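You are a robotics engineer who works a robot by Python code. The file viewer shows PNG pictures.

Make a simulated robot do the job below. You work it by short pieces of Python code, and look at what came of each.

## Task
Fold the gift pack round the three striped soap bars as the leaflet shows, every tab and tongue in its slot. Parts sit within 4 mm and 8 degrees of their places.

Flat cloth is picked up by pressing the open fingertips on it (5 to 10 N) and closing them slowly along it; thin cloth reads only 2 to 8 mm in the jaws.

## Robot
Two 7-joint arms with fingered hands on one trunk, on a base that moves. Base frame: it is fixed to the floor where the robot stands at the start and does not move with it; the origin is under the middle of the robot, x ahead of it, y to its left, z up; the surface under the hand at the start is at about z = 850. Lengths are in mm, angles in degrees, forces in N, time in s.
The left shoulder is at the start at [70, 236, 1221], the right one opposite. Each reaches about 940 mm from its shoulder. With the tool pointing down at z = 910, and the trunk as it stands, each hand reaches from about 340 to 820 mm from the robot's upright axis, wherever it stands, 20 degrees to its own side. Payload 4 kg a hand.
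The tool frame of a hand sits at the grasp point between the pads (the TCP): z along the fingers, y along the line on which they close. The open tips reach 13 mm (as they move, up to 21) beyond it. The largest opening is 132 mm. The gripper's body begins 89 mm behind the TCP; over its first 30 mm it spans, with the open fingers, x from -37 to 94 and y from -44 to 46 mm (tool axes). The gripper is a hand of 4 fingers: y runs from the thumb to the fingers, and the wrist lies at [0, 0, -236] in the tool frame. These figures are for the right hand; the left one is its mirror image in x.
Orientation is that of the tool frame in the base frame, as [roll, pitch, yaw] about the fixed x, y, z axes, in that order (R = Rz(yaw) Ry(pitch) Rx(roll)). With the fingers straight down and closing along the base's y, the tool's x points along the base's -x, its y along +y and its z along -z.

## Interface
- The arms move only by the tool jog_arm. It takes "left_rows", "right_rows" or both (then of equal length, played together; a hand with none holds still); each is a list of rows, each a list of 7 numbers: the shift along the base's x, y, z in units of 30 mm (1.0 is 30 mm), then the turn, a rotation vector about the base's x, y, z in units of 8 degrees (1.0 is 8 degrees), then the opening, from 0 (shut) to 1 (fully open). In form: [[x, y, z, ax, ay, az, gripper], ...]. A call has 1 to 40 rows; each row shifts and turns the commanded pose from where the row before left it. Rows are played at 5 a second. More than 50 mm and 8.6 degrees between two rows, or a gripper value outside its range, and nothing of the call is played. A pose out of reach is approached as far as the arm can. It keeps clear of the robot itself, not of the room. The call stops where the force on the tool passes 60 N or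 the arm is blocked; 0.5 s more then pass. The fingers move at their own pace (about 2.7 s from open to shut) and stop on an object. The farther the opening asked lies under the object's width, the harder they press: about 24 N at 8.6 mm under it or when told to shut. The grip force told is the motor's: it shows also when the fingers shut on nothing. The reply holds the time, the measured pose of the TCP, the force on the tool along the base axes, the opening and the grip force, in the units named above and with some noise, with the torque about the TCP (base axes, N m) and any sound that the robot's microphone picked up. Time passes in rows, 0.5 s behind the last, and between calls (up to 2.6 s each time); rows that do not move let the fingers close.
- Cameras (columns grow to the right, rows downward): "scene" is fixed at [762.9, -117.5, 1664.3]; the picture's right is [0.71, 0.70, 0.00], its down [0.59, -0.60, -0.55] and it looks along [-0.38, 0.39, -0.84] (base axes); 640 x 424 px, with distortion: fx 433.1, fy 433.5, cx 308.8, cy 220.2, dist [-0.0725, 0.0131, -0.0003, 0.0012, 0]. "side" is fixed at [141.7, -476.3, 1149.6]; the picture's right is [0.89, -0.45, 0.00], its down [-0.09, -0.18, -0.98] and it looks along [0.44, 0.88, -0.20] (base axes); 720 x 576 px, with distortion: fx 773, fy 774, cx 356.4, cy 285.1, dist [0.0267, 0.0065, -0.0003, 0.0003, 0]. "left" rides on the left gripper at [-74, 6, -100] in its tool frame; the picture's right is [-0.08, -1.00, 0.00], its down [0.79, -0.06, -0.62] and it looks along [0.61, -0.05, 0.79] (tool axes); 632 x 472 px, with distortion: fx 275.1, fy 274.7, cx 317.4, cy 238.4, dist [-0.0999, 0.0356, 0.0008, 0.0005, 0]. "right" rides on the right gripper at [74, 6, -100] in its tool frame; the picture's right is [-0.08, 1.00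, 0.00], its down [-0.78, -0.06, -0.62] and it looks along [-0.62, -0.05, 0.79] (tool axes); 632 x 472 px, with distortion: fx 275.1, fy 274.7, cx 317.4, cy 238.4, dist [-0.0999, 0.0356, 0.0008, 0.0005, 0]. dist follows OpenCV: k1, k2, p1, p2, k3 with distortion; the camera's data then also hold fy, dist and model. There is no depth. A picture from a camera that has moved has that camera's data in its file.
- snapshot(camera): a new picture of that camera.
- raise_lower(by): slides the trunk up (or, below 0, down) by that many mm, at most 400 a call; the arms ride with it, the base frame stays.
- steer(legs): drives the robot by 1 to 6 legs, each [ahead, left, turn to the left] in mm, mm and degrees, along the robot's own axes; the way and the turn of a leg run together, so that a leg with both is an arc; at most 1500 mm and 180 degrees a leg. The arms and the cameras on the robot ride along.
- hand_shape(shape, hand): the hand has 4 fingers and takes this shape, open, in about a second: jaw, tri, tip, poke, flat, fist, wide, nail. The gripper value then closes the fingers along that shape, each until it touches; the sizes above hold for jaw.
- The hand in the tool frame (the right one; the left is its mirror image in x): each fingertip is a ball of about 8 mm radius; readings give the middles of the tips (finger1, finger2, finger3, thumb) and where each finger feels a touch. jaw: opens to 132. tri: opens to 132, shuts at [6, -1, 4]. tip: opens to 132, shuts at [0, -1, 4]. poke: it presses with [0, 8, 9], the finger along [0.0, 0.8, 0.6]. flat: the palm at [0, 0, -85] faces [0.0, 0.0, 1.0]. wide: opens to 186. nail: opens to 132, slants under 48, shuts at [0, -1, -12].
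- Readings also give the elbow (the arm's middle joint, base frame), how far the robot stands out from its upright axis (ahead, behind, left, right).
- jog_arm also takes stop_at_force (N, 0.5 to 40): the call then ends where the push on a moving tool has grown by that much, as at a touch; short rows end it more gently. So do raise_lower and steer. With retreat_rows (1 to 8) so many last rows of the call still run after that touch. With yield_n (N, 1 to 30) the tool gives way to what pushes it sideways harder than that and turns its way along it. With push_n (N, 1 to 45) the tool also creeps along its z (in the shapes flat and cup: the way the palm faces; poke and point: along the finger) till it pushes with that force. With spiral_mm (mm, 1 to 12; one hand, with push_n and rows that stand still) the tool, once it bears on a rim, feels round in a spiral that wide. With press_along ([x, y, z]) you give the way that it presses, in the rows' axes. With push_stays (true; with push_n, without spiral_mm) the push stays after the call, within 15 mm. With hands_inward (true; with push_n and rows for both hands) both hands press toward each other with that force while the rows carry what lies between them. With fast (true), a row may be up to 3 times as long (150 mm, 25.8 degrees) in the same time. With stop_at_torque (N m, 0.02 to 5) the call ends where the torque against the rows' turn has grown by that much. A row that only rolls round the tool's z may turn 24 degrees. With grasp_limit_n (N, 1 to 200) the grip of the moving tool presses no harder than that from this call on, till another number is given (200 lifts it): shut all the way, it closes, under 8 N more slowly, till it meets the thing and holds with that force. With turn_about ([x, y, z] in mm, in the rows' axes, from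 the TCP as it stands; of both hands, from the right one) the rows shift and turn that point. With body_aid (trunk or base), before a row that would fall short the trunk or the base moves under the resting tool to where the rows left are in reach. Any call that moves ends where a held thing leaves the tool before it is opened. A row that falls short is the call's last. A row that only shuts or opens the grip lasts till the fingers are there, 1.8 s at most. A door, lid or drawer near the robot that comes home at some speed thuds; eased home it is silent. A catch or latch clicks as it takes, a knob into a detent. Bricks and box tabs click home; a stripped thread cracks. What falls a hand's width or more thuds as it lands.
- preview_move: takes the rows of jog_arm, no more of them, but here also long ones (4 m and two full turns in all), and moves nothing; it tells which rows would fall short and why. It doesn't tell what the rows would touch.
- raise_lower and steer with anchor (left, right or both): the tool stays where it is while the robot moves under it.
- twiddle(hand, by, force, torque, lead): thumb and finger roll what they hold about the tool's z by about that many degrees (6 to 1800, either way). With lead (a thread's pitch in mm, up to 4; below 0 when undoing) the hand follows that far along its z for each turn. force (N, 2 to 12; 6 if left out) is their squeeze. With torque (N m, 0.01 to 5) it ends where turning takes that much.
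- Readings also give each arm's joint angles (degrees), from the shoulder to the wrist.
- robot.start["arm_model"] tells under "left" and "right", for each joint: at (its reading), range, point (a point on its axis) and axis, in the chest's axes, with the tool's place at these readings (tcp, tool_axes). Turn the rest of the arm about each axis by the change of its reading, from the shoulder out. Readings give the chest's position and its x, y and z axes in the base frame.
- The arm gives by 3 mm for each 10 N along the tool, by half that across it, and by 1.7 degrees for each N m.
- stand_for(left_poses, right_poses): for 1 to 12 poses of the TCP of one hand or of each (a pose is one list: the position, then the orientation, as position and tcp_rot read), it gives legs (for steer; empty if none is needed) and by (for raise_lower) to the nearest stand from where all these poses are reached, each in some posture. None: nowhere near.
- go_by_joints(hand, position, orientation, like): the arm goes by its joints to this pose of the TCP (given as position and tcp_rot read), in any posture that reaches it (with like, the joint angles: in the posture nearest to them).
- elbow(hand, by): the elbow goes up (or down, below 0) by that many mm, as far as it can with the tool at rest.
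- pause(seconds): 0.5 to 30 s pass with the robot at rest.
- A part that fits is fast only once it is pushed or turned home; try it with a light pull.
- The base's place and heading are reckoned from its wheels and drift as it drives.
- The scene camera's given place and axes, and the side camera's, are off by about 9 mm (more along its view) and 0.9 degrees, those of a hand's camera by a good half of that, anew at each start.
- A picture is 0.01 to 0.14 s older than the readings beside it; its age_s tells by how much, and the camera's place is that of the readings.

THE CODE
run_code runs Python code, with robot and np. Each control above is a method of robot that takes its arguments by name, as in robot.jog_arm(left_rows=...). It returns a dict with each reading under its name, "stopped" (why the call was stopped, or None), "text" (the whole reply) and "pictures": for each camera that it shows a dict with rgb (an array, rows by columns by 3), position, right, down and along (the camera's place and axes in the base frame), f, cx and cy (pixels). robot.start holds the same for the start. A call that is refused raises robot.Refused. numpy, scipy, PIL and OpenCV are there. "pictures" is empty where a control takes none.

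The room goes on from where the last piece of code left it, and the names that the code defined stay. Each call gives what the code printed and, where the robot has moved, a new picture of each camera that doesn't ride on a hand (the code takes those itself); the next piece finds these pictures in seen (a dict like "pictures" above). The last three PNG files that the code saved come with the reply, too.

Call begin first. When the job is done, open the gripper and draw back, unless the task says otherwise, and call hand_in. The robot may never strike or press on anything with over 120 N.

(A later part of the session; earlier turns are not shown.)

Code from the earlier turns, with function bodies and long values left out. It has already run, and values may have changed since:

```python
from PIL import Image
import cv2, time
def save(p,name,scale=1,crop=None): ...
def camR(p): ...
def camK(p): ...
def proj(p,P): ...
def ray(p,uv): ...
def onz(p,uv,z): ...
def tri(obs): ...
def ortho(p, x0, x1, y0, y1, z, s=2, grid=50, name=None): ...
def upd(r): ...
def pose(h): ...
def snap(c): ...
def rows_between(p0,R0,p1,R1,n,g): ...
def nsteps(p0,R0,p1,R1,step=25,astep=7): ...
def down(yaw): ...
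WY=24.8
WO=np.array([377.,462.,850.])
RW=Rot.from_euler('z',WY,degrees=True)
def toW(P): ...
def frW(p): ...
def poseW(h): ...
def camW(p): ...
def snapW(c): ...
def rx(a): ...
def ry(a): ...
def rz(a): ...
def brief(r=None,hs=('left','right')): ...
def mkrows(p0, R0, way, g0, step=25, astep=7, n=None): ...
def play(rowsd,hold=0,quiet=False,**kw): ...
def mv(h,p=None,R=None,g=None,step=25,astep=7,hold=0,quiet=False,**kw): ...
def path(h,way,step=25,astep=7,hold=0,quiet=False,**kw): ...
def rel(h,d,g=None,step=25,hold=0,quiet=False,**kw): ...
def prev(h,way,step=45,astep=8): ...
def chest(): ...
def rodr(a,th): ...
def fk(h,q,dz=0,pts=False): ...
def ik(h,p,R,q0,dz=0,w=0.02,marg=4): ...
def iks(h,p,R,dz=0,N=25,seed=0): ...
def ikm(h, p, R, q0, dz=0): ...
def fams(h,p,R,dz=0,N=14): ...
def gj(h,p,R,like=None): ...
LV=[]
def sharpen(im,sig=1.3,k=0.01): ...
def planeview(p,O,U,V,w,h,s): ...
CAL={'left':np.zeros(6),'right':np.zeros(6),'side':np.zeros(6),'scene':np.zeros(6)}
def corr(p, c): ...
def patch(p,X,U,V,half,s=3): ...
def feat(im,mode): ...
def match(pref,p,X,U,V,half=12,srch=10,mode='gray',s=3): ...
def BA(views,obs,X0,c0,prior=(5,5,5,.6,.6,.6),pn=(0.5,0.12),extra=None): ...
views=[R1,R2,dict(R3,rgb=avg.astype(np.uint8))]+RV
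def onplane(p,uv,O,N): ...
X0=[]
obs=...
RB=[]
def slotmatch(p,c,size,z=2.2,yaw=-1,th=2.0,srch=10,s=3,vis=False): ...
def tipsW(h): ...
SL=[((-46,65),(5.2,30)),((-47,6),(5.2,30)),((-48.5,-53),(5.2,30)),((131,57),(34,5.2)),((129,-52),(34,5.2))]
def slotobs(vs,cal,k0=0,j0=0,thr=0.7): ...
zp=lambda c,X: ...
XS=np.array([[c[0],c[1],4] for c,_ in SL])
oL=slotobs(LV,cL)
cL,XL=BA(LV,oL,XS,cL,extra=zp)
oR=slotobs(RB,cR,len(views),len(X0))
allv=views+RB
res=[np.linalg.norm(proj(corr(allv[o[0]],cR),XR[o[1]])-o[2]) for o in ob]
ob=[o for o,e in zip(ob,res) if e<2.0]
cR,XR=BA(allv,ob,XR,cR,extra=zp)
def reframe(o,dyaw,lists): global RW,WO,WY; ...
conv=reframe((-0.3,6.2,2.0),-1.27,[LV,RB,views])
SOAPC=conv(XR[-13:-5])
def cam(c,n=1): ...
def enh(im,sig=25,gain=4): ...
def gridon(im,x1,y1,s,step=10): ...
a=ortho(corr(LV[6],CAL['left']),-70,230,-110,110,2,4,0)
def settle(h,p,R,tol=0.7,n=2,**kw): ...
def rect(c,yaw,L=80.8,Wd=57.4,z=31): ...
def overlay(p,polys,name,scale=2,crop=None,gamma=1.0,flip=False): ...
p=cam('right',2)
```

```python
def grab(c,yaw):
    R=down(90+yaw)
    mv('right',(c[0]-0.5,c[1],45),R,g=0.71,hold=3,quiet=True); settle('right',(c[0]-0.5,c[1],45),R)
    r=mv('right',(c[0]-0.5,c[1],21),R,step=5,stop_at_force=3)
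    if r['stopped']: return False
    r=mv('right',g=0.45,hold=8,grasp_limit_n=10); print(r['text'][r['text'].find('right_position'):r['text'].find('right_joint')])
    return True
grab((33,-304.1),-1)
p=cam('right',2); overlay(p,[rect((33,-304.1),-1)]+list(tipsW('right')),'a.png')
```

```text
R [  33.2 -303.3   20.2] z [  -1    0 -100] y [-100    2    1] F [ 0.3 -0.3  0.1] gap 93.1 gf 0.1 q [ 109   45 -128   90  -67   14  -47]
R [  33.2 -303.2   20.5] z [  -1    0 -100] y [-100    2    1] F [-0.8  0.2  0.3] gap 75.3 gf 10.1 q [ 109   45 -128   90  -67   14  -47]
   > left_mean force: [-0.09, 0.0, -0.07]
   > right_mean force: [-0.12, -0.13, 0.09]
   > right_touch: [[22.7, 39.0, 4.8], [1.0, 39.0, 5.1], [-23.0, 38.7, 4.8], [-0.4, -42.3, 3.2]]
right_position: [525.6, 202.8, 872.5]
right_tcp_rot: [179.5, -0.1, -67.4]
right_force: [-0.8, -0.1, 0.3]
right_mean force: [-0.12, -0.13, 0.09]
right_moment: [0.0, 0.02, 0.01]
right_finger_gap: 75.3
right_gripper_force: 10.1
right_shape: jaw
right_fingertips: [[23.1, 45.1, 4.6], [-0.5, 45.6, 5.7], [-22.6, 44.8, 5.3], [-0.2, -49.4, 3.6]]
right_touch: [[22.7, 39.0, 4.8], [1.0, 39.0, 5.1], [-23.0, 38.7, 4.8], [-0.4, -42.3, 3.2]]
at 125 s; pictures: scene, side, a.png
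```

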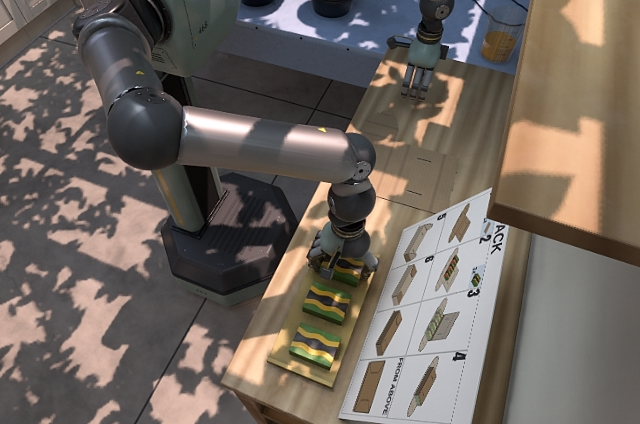

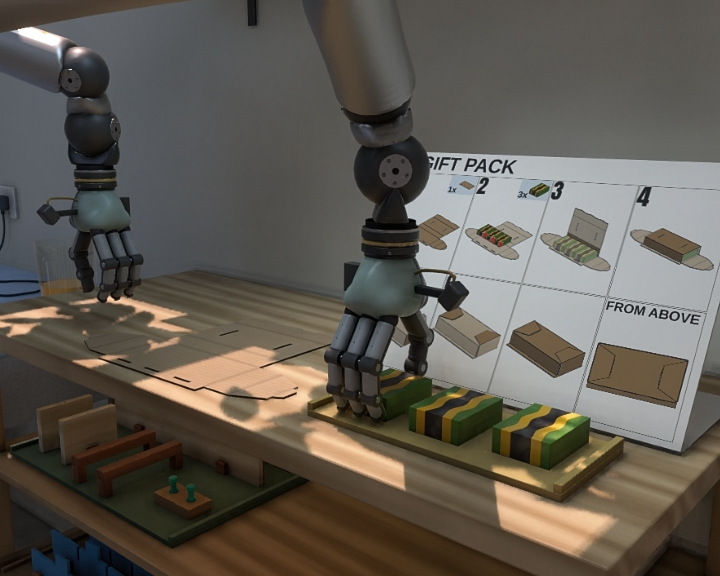

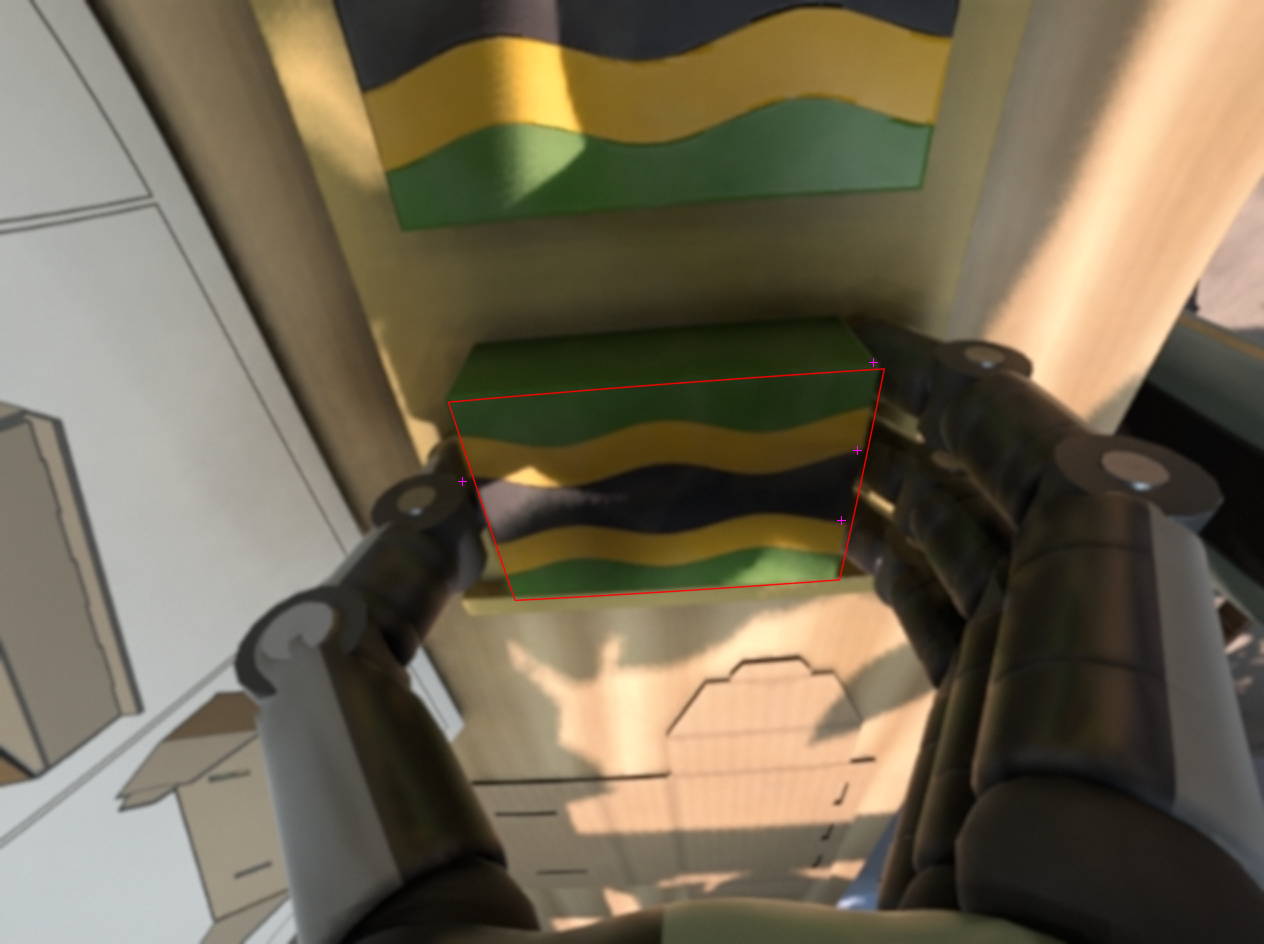

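```python
mv('left',(0,270,70),down(90),g=1.0,quiet=True)
rel('right',(-5,0,50),step=10,hold=3)
path('right',[((-1.1,-200,75),down(90),None),((-1.1,61.9,50),down(90),None)],step=20,hold=1)
mv('right',(-1.1,61.9,28),down(90),step=8,hold=2); settle('right',(-1.1,61.9,28),down(90)); brief()
BASE=np.array([[46.3,96.3,2.5],[46.3,-96.3,2.5],[-58.5,-96.3,2.5],[-58.5,96.3,2.5]])
SLOTS=[rect((-45.8,y),0,5.3,30,2.5) for y in(-58.3,0,58.3)]
p=cam('right',2); zt=31+poseW('right')[0][2]-20.5; overlay(p,[rect((0.5,61),0,80,57.4,zt),BASE]+SLOTS,'a.png')
p=cam('left',2); overlay(p,[rect((0.5,61),0,80,57.4,zt),rect((0.5,61),0,80,57.4,zt-28),BASE]+SLOTS,'b.png',3,(130,120,510,400))
```

```text
R [  28.6 -303.3   71.1] z [  -1    0 -100] y [-100    2    1] F [ 0.8  0.8 -2. ] gap 75.2 gf 10.0 q [ 115   46 -126   92  -72   16  -47]
   > left_mean force: [-0.04, 0.01, -0.4]
   > right_mean force: [-0.27, 0.03, -0.9]
   > right_touch: [[22.9, 39.4, 5.4], [0.5, 39.3, 6.2], [-22.6, 38.1, 5.2], [-0.3, -42.1, 2.6]]
R [-0.2 61.9 48.6] z [   0    0 -100] y [-100    1    0] F [ 1.   0.2 -1.8] gap 74.4 gf 9.7 q [ 105    4 -111   87  -71   15   -8]
   > right_touch: [[23.0, 39.4, 5.5], [-0.4, 38.1, 4.6], [-22.7, 38.2, 5.0], [0.0, -42.6, 2.8]]
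R [-3.5 61.8 26.8] z [   0    1 -100] y [-100    0    0] F [-0.5 -0.7 -1.5] gap 74.4 gf 9.6 q [ 102    4 -112   87  -69   13   -8]
   > left_mean force: [0.09, -0.24, -0.25]
   > right_mean force: [-0.12, -0.38, -1.06]
   > right_touch: [[23.2, 38.6, 5.0], [0.6, 38.0, 5.1], [-24.0, 38.0, 5.1], [1.2, -43.4, 1.7]]
L [ -0.  271.   71.8] z [   0    0 -100] y [-100    0    0] F [0.7 0.1 0. ] gap 132.1 gf 0.0 q [ 118   38 -127  107  -66   16  -24]
R [-1.3 62.3 28.6] z [   1    0 -100] y [-100    0   -1] F [-0.7 -0.1 -1.7] gap 74.4 gf 9.4 q [ 103    3 -112   86  -69   14   -8]
   > right_touch: [[23.1, 39.4, 4.8], [0.1, 38.0, 4.2], [-22.8, 38.3, 5.4], [-0.3, -42.6, 2.3]]
at 138 s; pictures: scene, side, a.png, b.png
```

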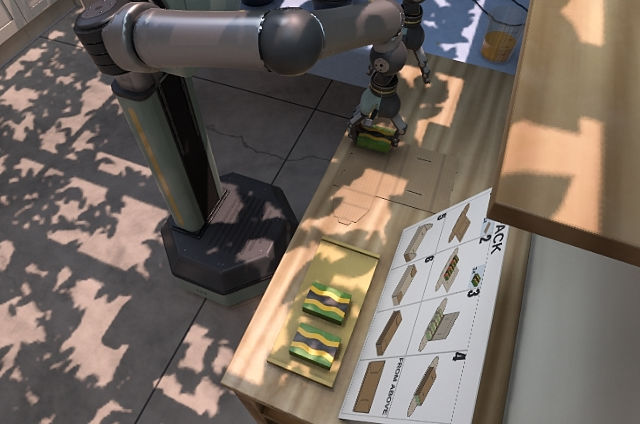

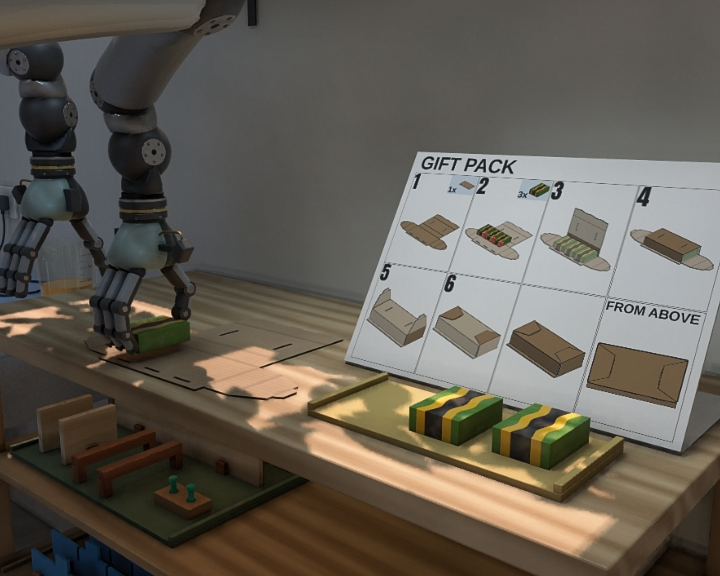

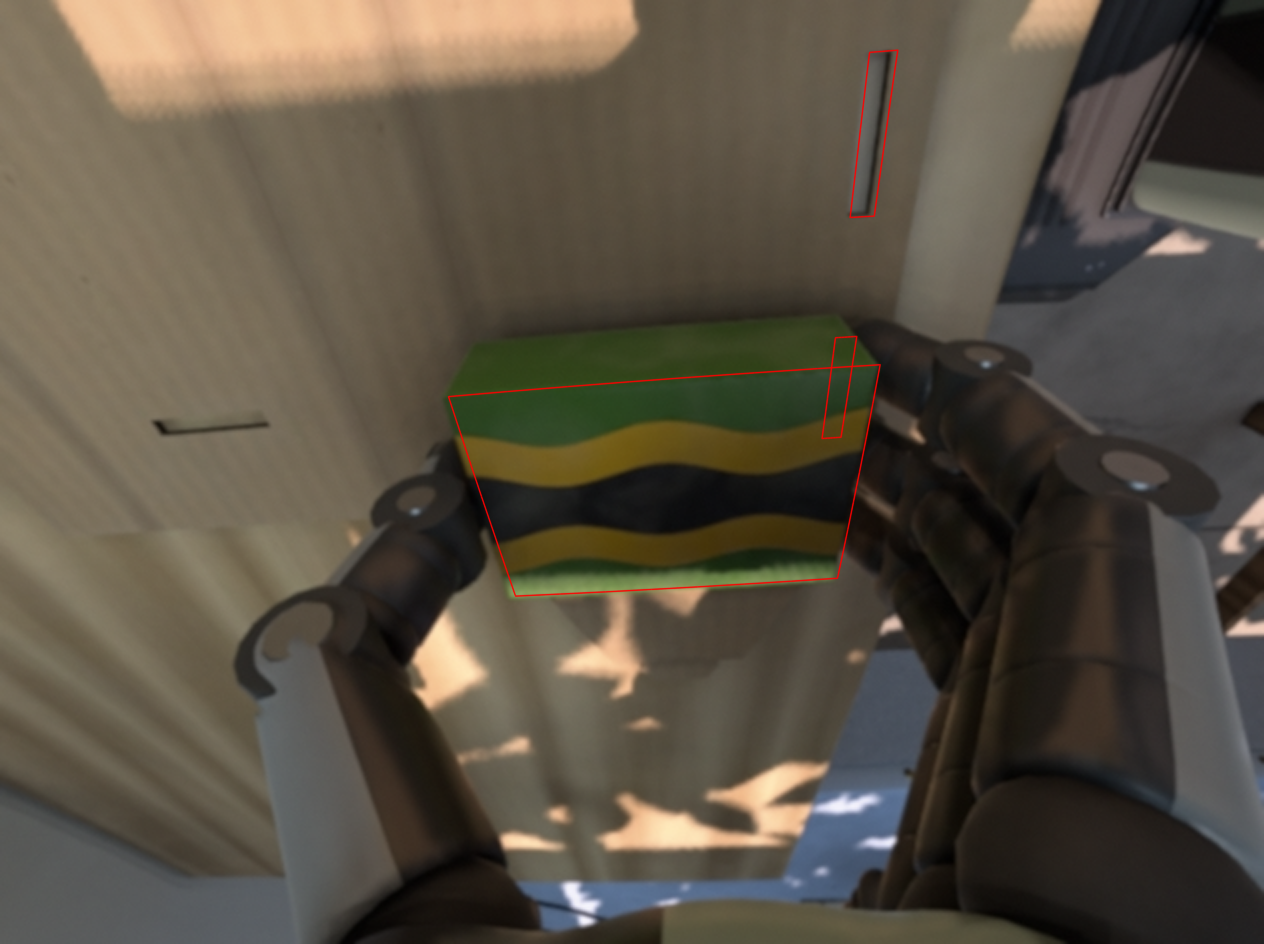

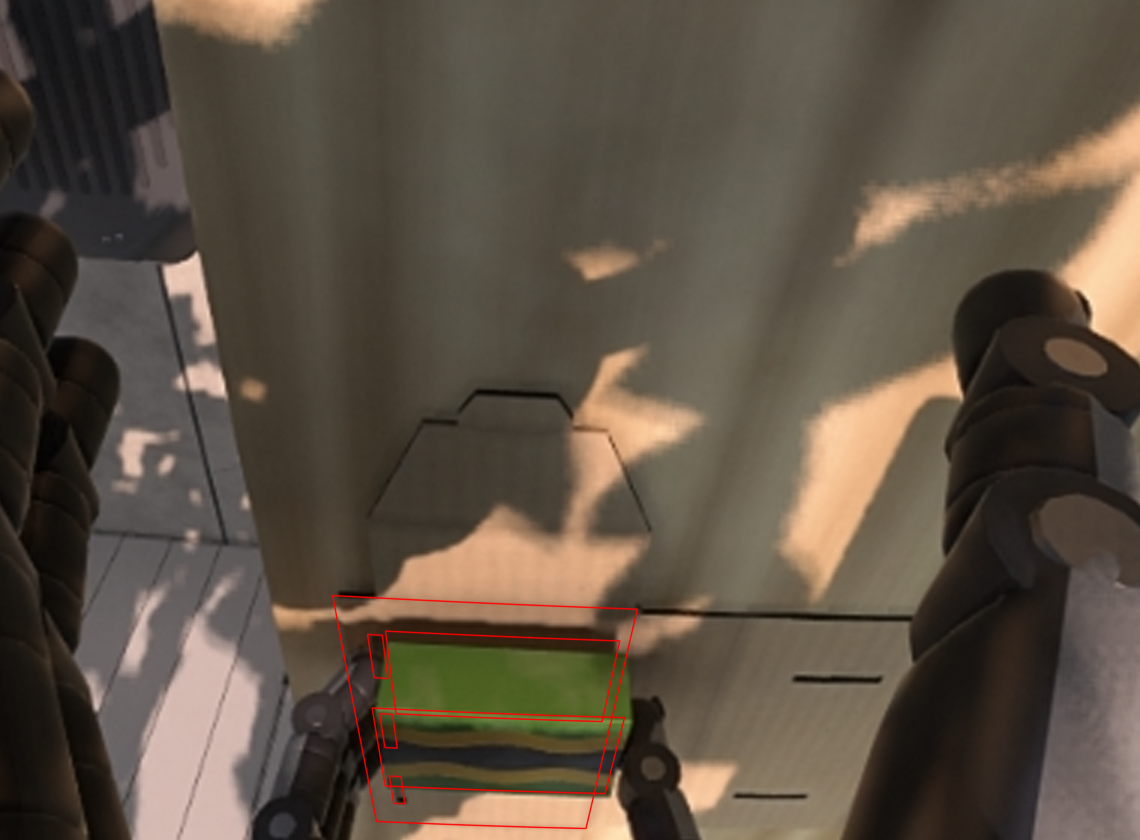

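```python
def setdown():
    r=rel('right',(0,0,-16),step=1.2,stop_at_force=1.8)
    r=mv('right',g=0.72,hold=3,quiet=True)
    rel('right',(0,0,45),step=10,quiet=True)
rel('right',(-0.6,0,0),quiet=True)
setdown()
p=cam('right',2); overlay(p,[rect((0.5,61),0,80,57.4,27),BASE]+SLOTS,'a.png')
path('right',[((10,-200,80),down(90),None),((30,-430,80),down(88),None)],hold=2)
p=cam('right',2); overlay(p,[rect((31.3,-391.5),-3)],'b.png'); ortho(p,-40,120,-520,-340,31,5,10,name='c.png')
```

```text
R [-1.6 63.3 15.8] z [   0    0 -100] y [-100    0    0] F [0.2 1.  0.7] gap 74.4 gf 9.6 q [ 101    3 -113   86  -69   13   -9]
STOPPED stopped in row 14 (right hand): the force on the tool changed by as much as was asked; the commanded pose now lies on the row's line, as far along as the tool got
   > right_touch: [[23.2, 39.2, 5.0], [0.6, 38.4, 5.2], [-23.5, 37.7, 4.7], [-0.1, -43.3, 3.2]]
   > stopped in row 14 (right hand): the force on the tool changed by as much as was asked; the commanded pose now lies on the row's line, as far along as the tool got
R [  32.1 -428.7   82.1] z [  -1    0 -100] y [-100    4    1] F [-0.3 -0.1  0. ] gap 93.3 gf 0.1 q [ 119   52 -134   79  -73   21  -65]
   > left_mean force: [0.19, -0.05, 0.08]
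   > right_mean force: [-0.06, -0.17, 0.06]
at 151 s; pictures: scene, side, a.png, b.png, c.png
```

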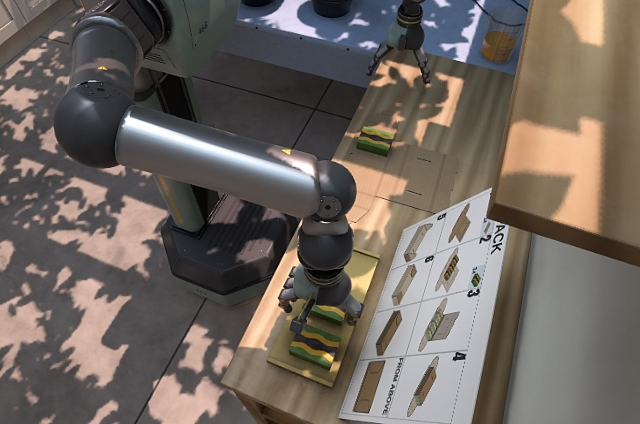

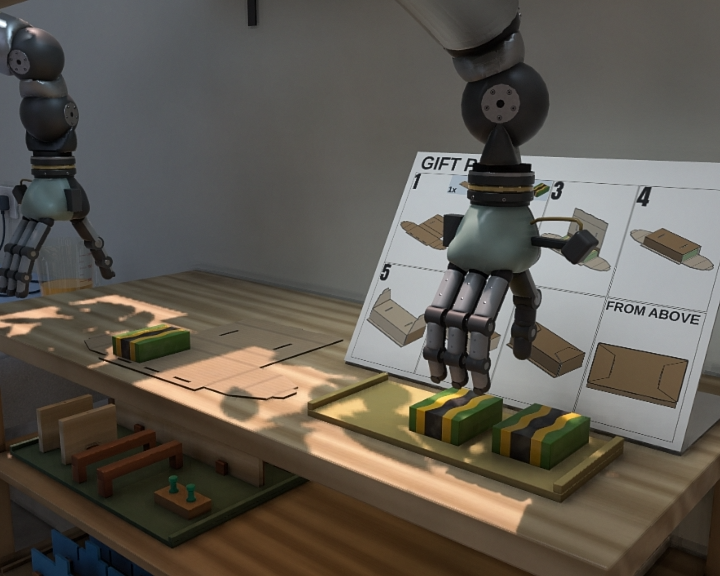

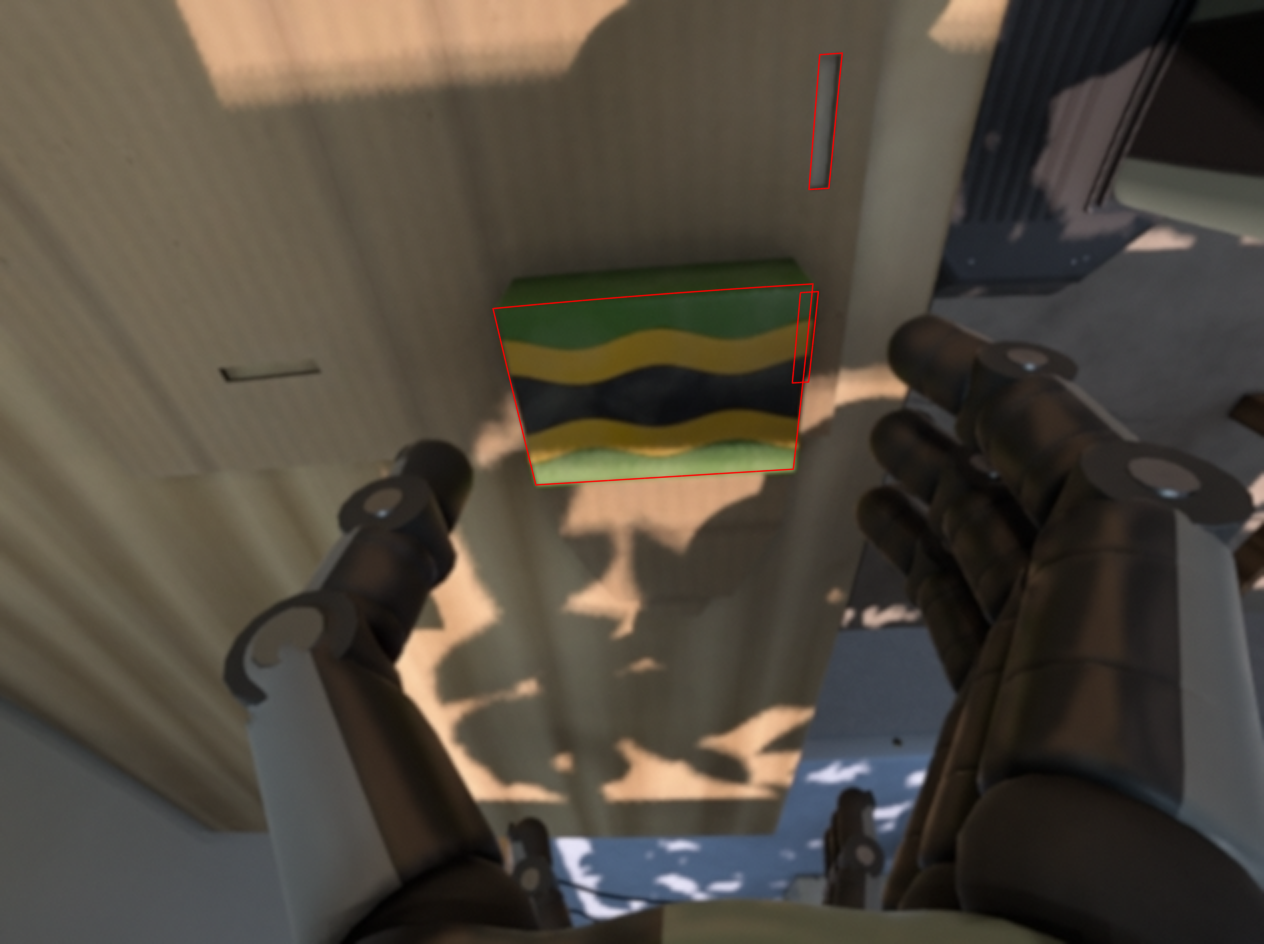

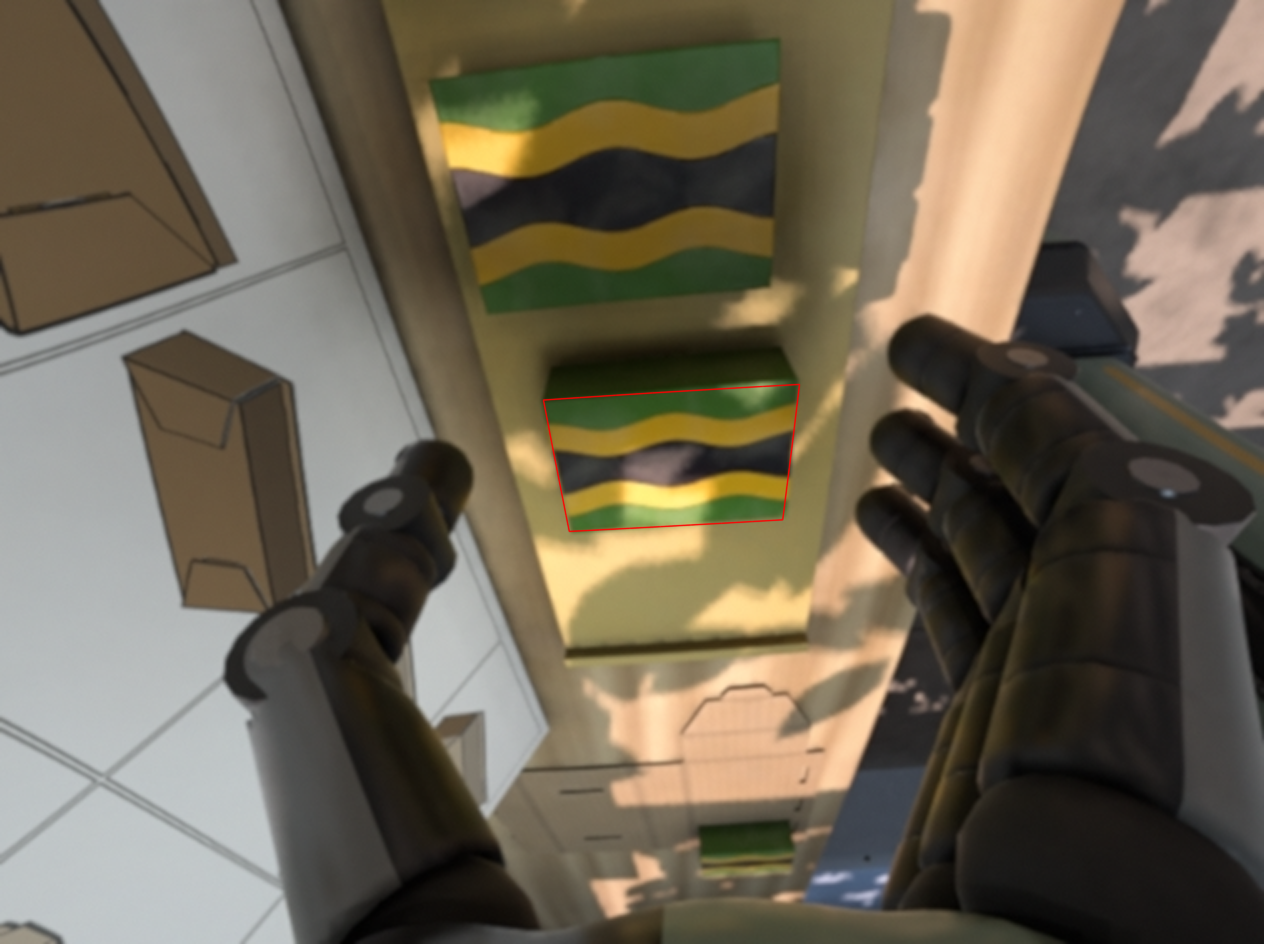

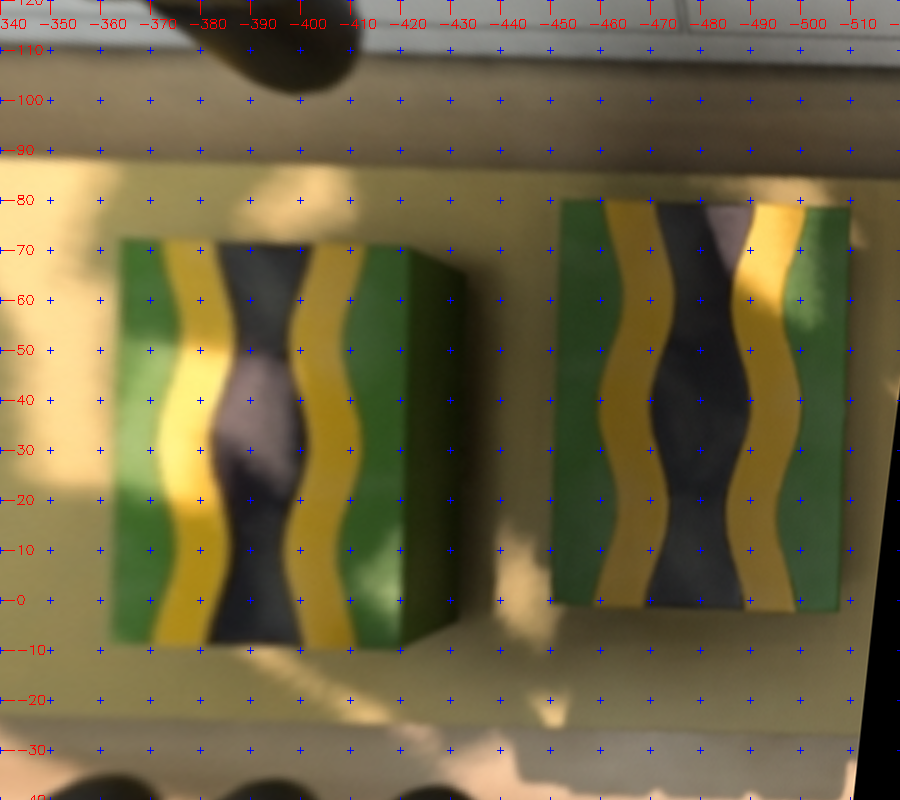

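```python
def grab(c,yaw):
    R=down(90+yaw)
    mv('right',(c[0]-1.6,c[1],50),R,g=0.71,hold=3,quiet=True); settle('right',(c[0]-1.6,c[1],50),R)
    r=mv('right',(c[0]-1.6,c[1],23.5),R,step=5,stop_at_force=3)
    if r['stopped']: return False
    r=mv('right',g=0.45,hold=8,grasp_limit_n=10)
    return True
def carry(y):
    rel('right',(-3,0,50),step=10,quiet=True)
    path('right',[((-1.4,-200,75),down(90),None),((-1.4,y-6,60),down(90),None)],step=20,hold=1,quiet=True)
    mv('right',(-1.4,y-3,50),down(90),step=8,hold=2,quiet=True)
    mv('right',(-1.4,y,26),down(90),step=4,hold=2,stop_at_force=3); settle('right',(-1.4,y,26),down(90)); brief(hs=('right',))
if grab((31.3,-391.8),-1.5):
    zg=poseW('right')[0][2]; print(poseW('right')[0])
    carry(0.0)
    p=cam('right',2); zt=31+poseW('right')[0][2]-zg; overlay(p,[rect((0.5,0),0,80.5,57.4,zt),rect((0.5,61),0,80.5,57.4,27),BASE]+SLOTS,'a.png')
```

```text
R [  30.3 -392.1   23.6] z [   0    0 -100] y [-100    3    0] F [-0.9 -0.7 -0.4] gap 93.3 gf 0.0 q [ 110   52 -129   83  -68   14  -60]
R [  30.3 -392.    23.9] z [   0    0 -100] y [-100    3    0] F [-0.1 -0.8  0.5] gap 74.0 gf 9.8 q [ 110   52 -129   83  -68   14  -60]
   > left_mean force: [-0.03, 0.1, 0.07]
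   > right_mean force: [-0.06, -0.23, 0.42]
   > right_touch: [[22.9, 37.5, 5.1], [0.3, 37.2, 5.5], [-23.3, 36.8, 5.4], [-0.7, -43.9, 3.0]]
[  30.3 -392.    23.9]
R [-1.7 -1.6 27. ] z [   0    1 -100] y [-100    0    0] F [ 0.1  0.1 -0.8] gap 73.9 gf 9.9 q [ 102   14 -112   93  -70   11  -12]
   > left_mean force: [0.24, 0.26, -0.3]
   > right_mean force: [-0.2, 0.24, -1.27]
   > right_touch: [[22.5, 36.9, 4.8], [-0.7, 37.3, 4.3], [-22.8, 36.9, 4.7], [0.0, -44.0, 3.1]]
R [-1.   1.5 27.2] z [  -1    0 -100] y [-100    0    1] F [-0.1  0.4 -2.4] gap 73.9 gf 9.8 q [ 102   13 -112   93  -70   11  -12]
   > right_touch: [[23.4, 37.7, 5.2], [-0.3, 36.5, 4.3], [-22.3, 37.6, 4.8], [-0.3, -44.1, 2.3]]
at 168 s; pictures: scene, side, a.png
```

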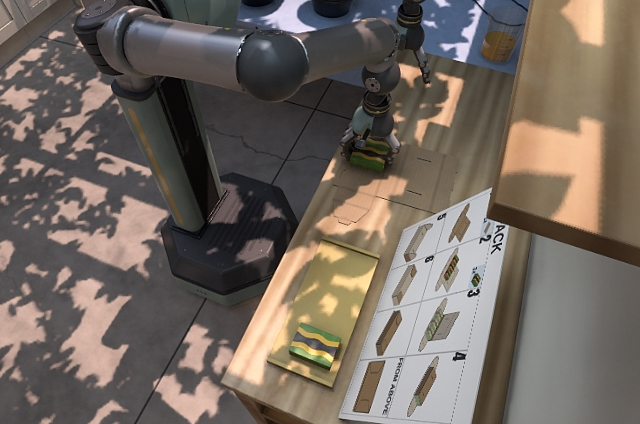

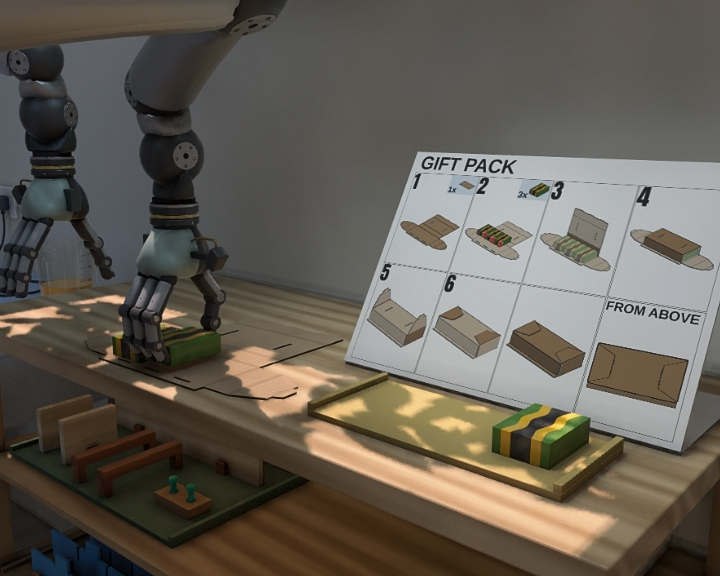

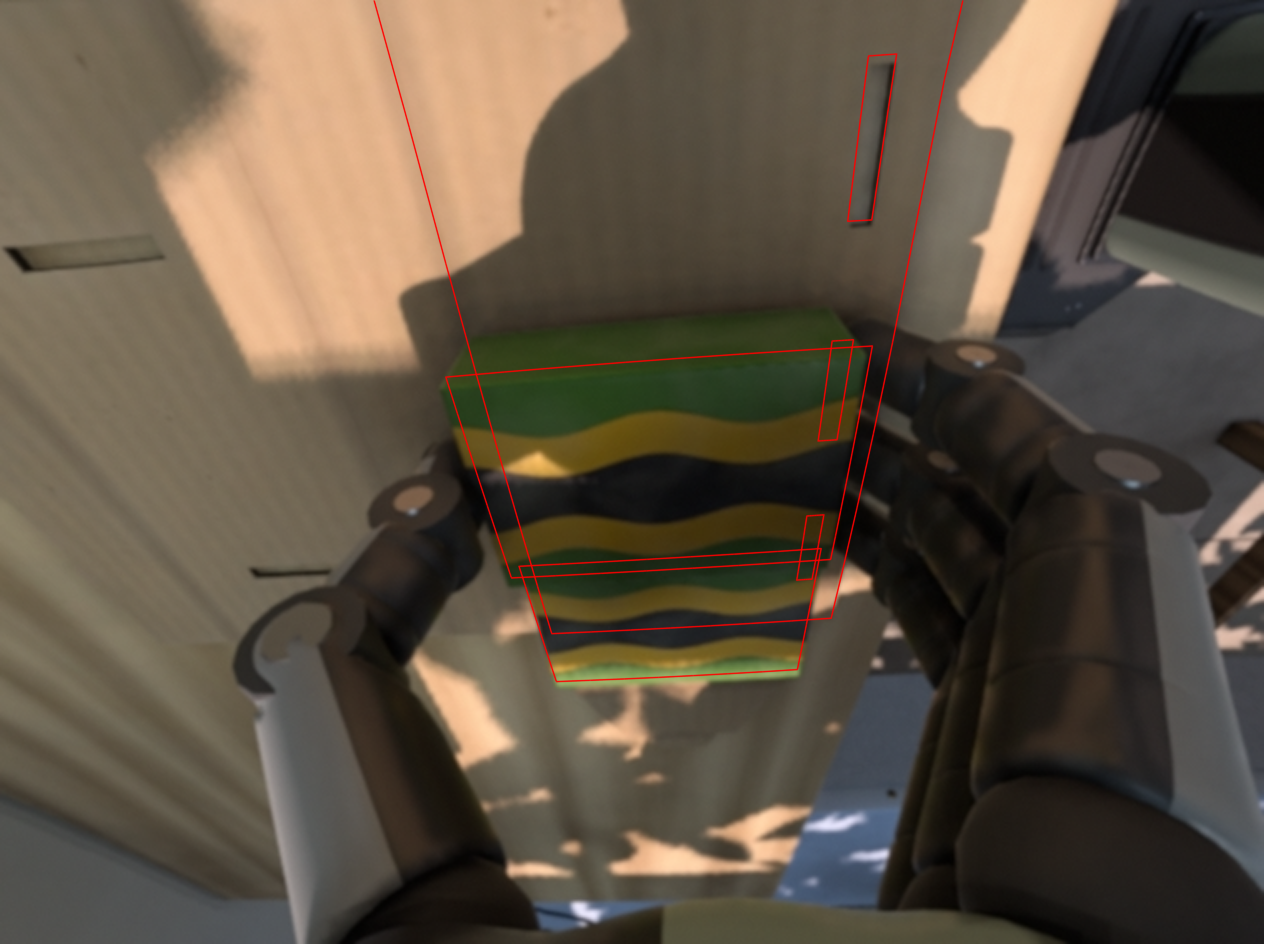

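```python
rel('right',(-1.3,-0.7,0),hold=1)
setdown()
p=cam('right',2); overlay(p,[rect((0.5,0),0,80.5,57.4,27),rect((0.5,61),0,80.5,57.4,27)]+SLOTS,'a.png')
path('right',[((10,-200,80),down(90),None),((37,-480,70),down(88.5),None)],hold=1)
if grab((39,-480),-1.5):
    zg=poseW('right')[0][2]; print(poseW('right')[0])
    p=cam('right',2); overlay(p,[rect((39,-480),-1.5)],'b.png')
```

```text
R [-1.3 -0.9 28.5] z [  -1    0 -100] y [-100   -1    1] F [ 0.5 -0.6 -1.7] gap 73.9 gf 10.1 q [ 102   13 -112   93  -70   11  -12]
   > right_touch: [[22.6, 37.0, 5.4], [-0.8, 37.1, 5.3], [-23.3, 37.3, 5.0], [-0.1, -44.4, 3.4]]
R [-2.6  0.1 18. ] z [   0    0 -100] y [-100    0    0] F [-0.2 -0.6 -0.2] gap 73.9 gf 10.0 q [ 101   13 -112   93  -70   10  -12]
STOPPED stopped in row 9 (right hand): the force on the tool changed by as much as was asked; the commanded pose now lies on the row's line, as far along as the tool got
   > right_touch: [[24.0, 36.3, 4.4], [0.2, 36.9, 4.6], [-22.5, 37.9, 5.0], [-0.2, -44.1, 2.5]]
   > stopped in row 9 (right hand): the force on the tool changed by as much as was asked; the commanded pose now lies on the row's line, as far along as the tool got
R [  39.1 -478.6   71.7] z [   1    0 -100] y [-100    3   -1] F [0.4 0.5 0.4] gap 94.5 gf 0.0 q [ 116   52 -134   69  -73   23  -75]
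R [  36.2 -479.7   24.6] z [   0    1 -100] y [-100    2    0] F [ 0.   0.3 -0.3] gap 94.1 gf 0.1 q [ 109   53 -131   68  -69   20  -75]
R [  36.1 -479.9   24.4] z [   0    1 -100] y [-100    2    0] F [-0.4 -0.6  0.1] gap 75.4 gf 10.2 q [ 109   53 -131   68  -69   20  -75]
   > left_mean force: [-0.15, 0.08, -0.01]
   > right_mean force: [0.06, -0.07, 0.14]
   > right_touch: [[22.9, 39.3, 6.8], [0.3, 38.9, 6.0], [-23.1, 37.8, 5.5], [0.6, -41.8, 2.8]]
[  36.1 -479.9   24.4]
at 186 s; pictures: scene, side, a.png, b.png
```

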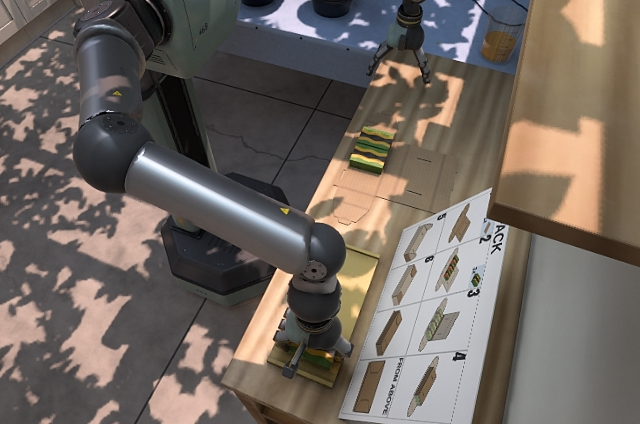

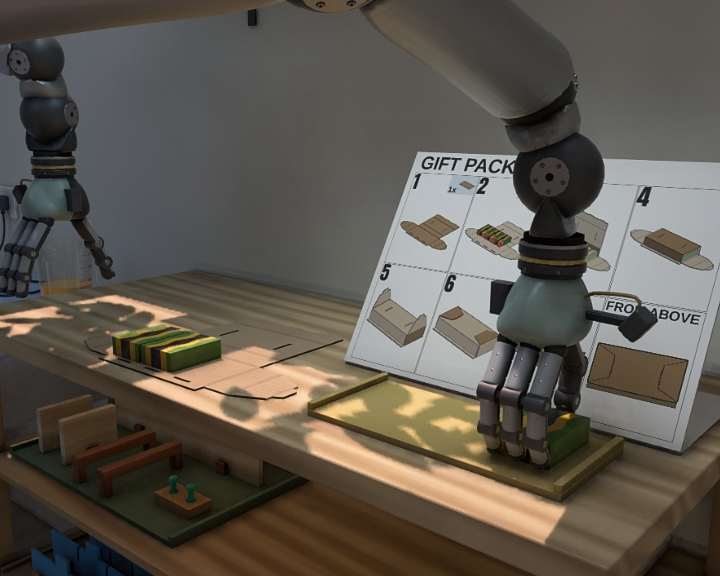

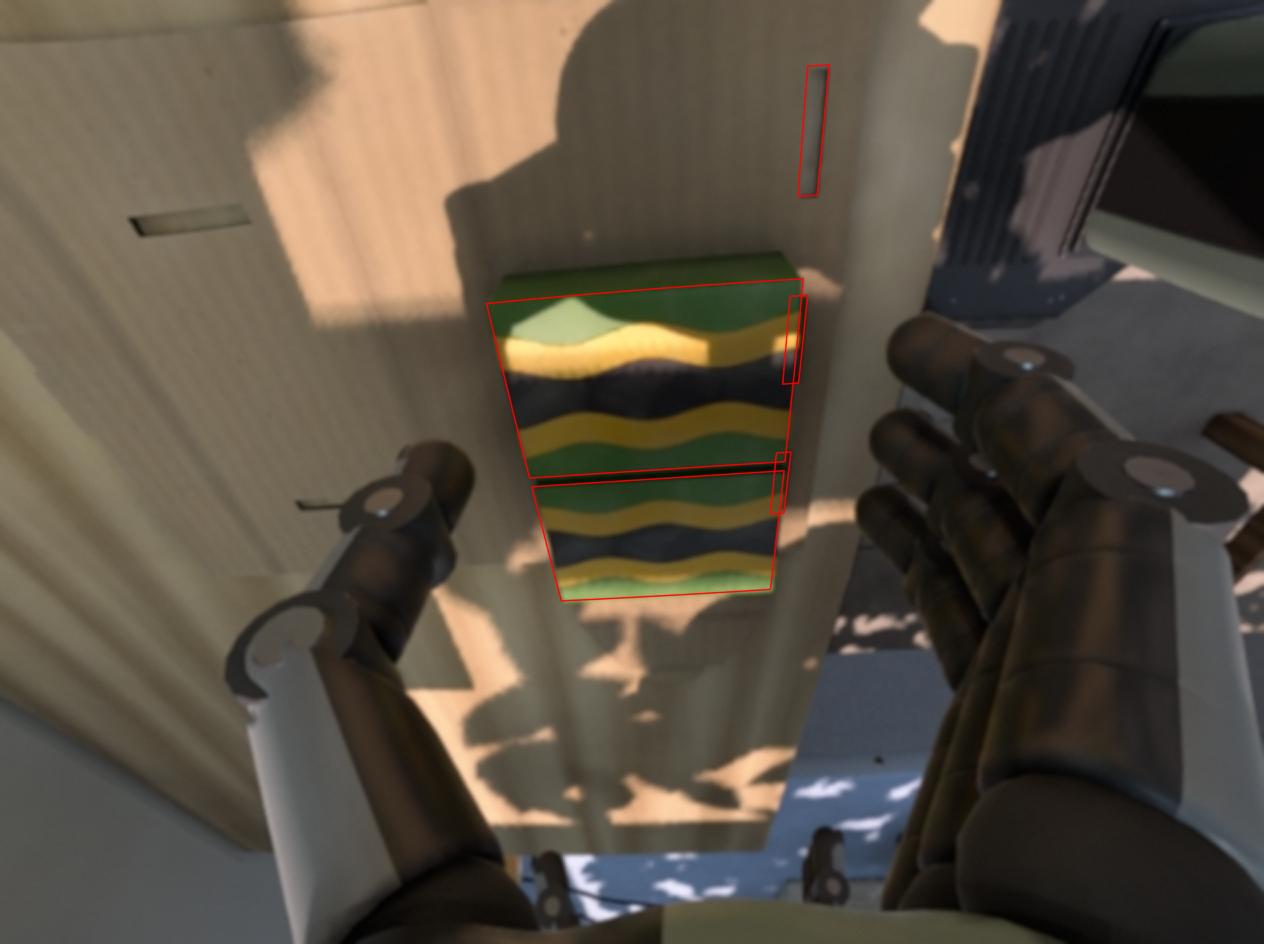

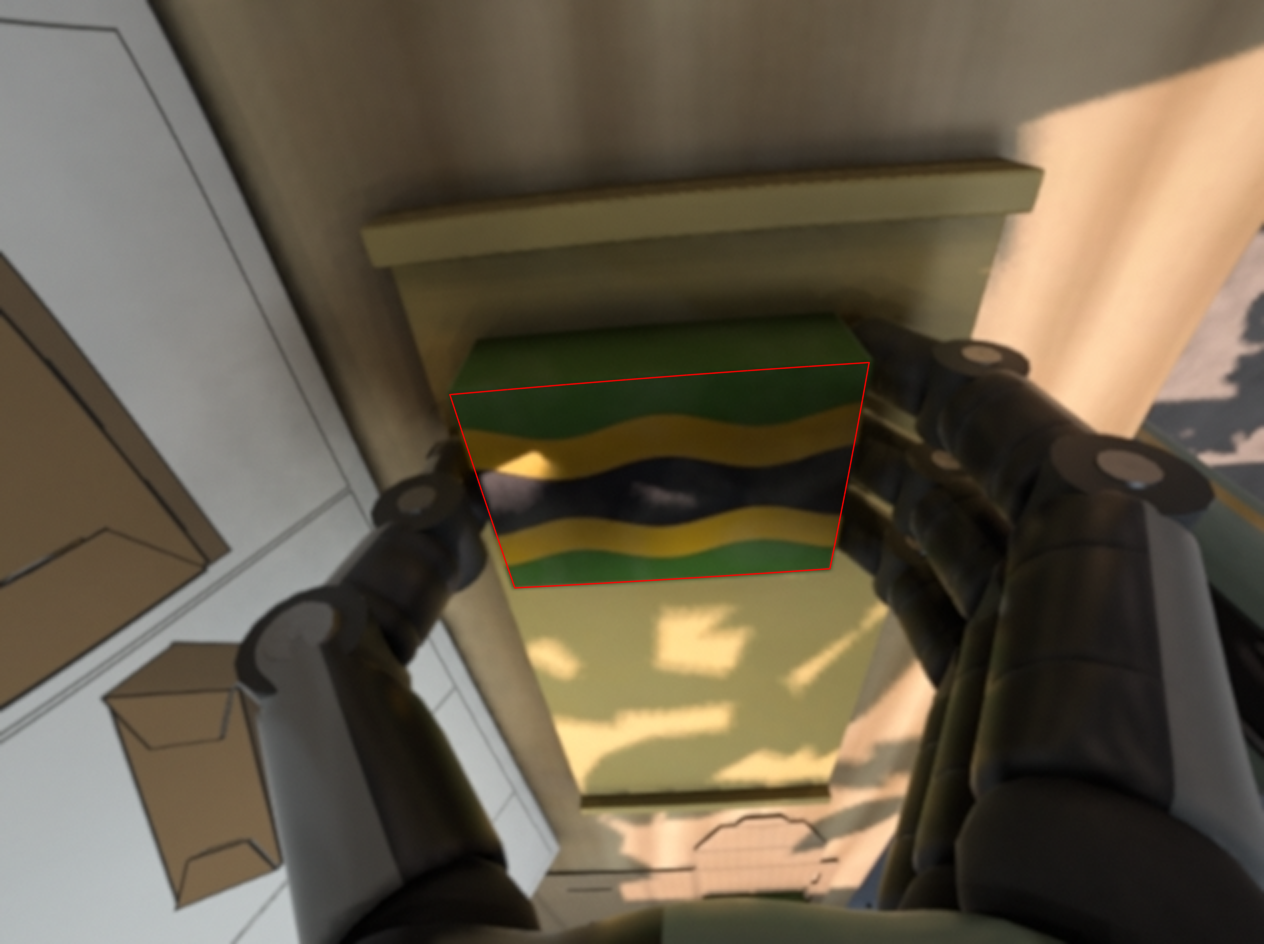

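```python
rel('right',(-3,0,50),step=10,quiet=True)
path('right',[((-2,-200,75),down(90),None),((-2,-66,62),down(90),None)],step=20,hold=1,quiet=True)
for z in (50,38,28,23):
    mv('right',(-2,-61.3,z),down(90),step=4,hold=1,stop_at_force=3)
p=cam('right',2); zt=31+poseW('right')[0][2]-zg; overlay(p,[rect((0.5,-61),0,80.5,57.4,zt),rect((0.5,0),0,80.5,57.4,27),BASE]+SLOTS,'a.png')
```

```text
R [ -2.1 -62.4  49.3] z [   0    0 -100] y [-100    0    0] F [ 0.2 -0.3 -0.8] gap 75.3 gf 10.1 q [ 106   22 -113  100  -71   12  -15]
   > right_touch: [[23.5, 38.7, 5.7], [0.2, 38.1, 6.2], [-23.4, 37.6, 5.0], [-0.2, -42.7, 3.8]]
R [ -2.6 -62.2  37.4] z [   0    0 -100] y [-100    0    0] F [ 0.5  0.3 -0.8] gap 75.3 gf 9.6 q [ 105   22 -114   99  -70   10  -15]
   > right_touch: [[22.8, 39.4, 5.9], [0.7, 36.9, 5.9], [-23.5, 37.9, 5.3], [0.1, -42.9, 2.8]]
R [ -2.3 -59.4  29. ] z [   0    0 -100] y [-100    0    0] F [ 0.   0.5 -1.1] gap 75.3 gf 9.9 q [ 104   22 -114   99  -69   10  -15]
   > right_touch: [[23.4, 39.6, 6.5], [-0.3, 37.1, 6.4], [-23.4, 38.3, 4.9], [0.1, -42.4, 3.1]]
R [ -1.  -63.1  23. ] z [   0    0 -100] y [-100   -1    0] F [ 0.9 -0.7 -1.1] gap 75.3 gf 10.0 q [ 103   22 -114   98  -69    9  -16]
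   > right_touch: [[22.8, 39.2, 5.5], [-0.2, 38.0, 6.6], [-22.6, 38.5, 4.4], [-0.2, -42.3, 3.4]]
at 197 s; pictures: scene, side, a.png
```

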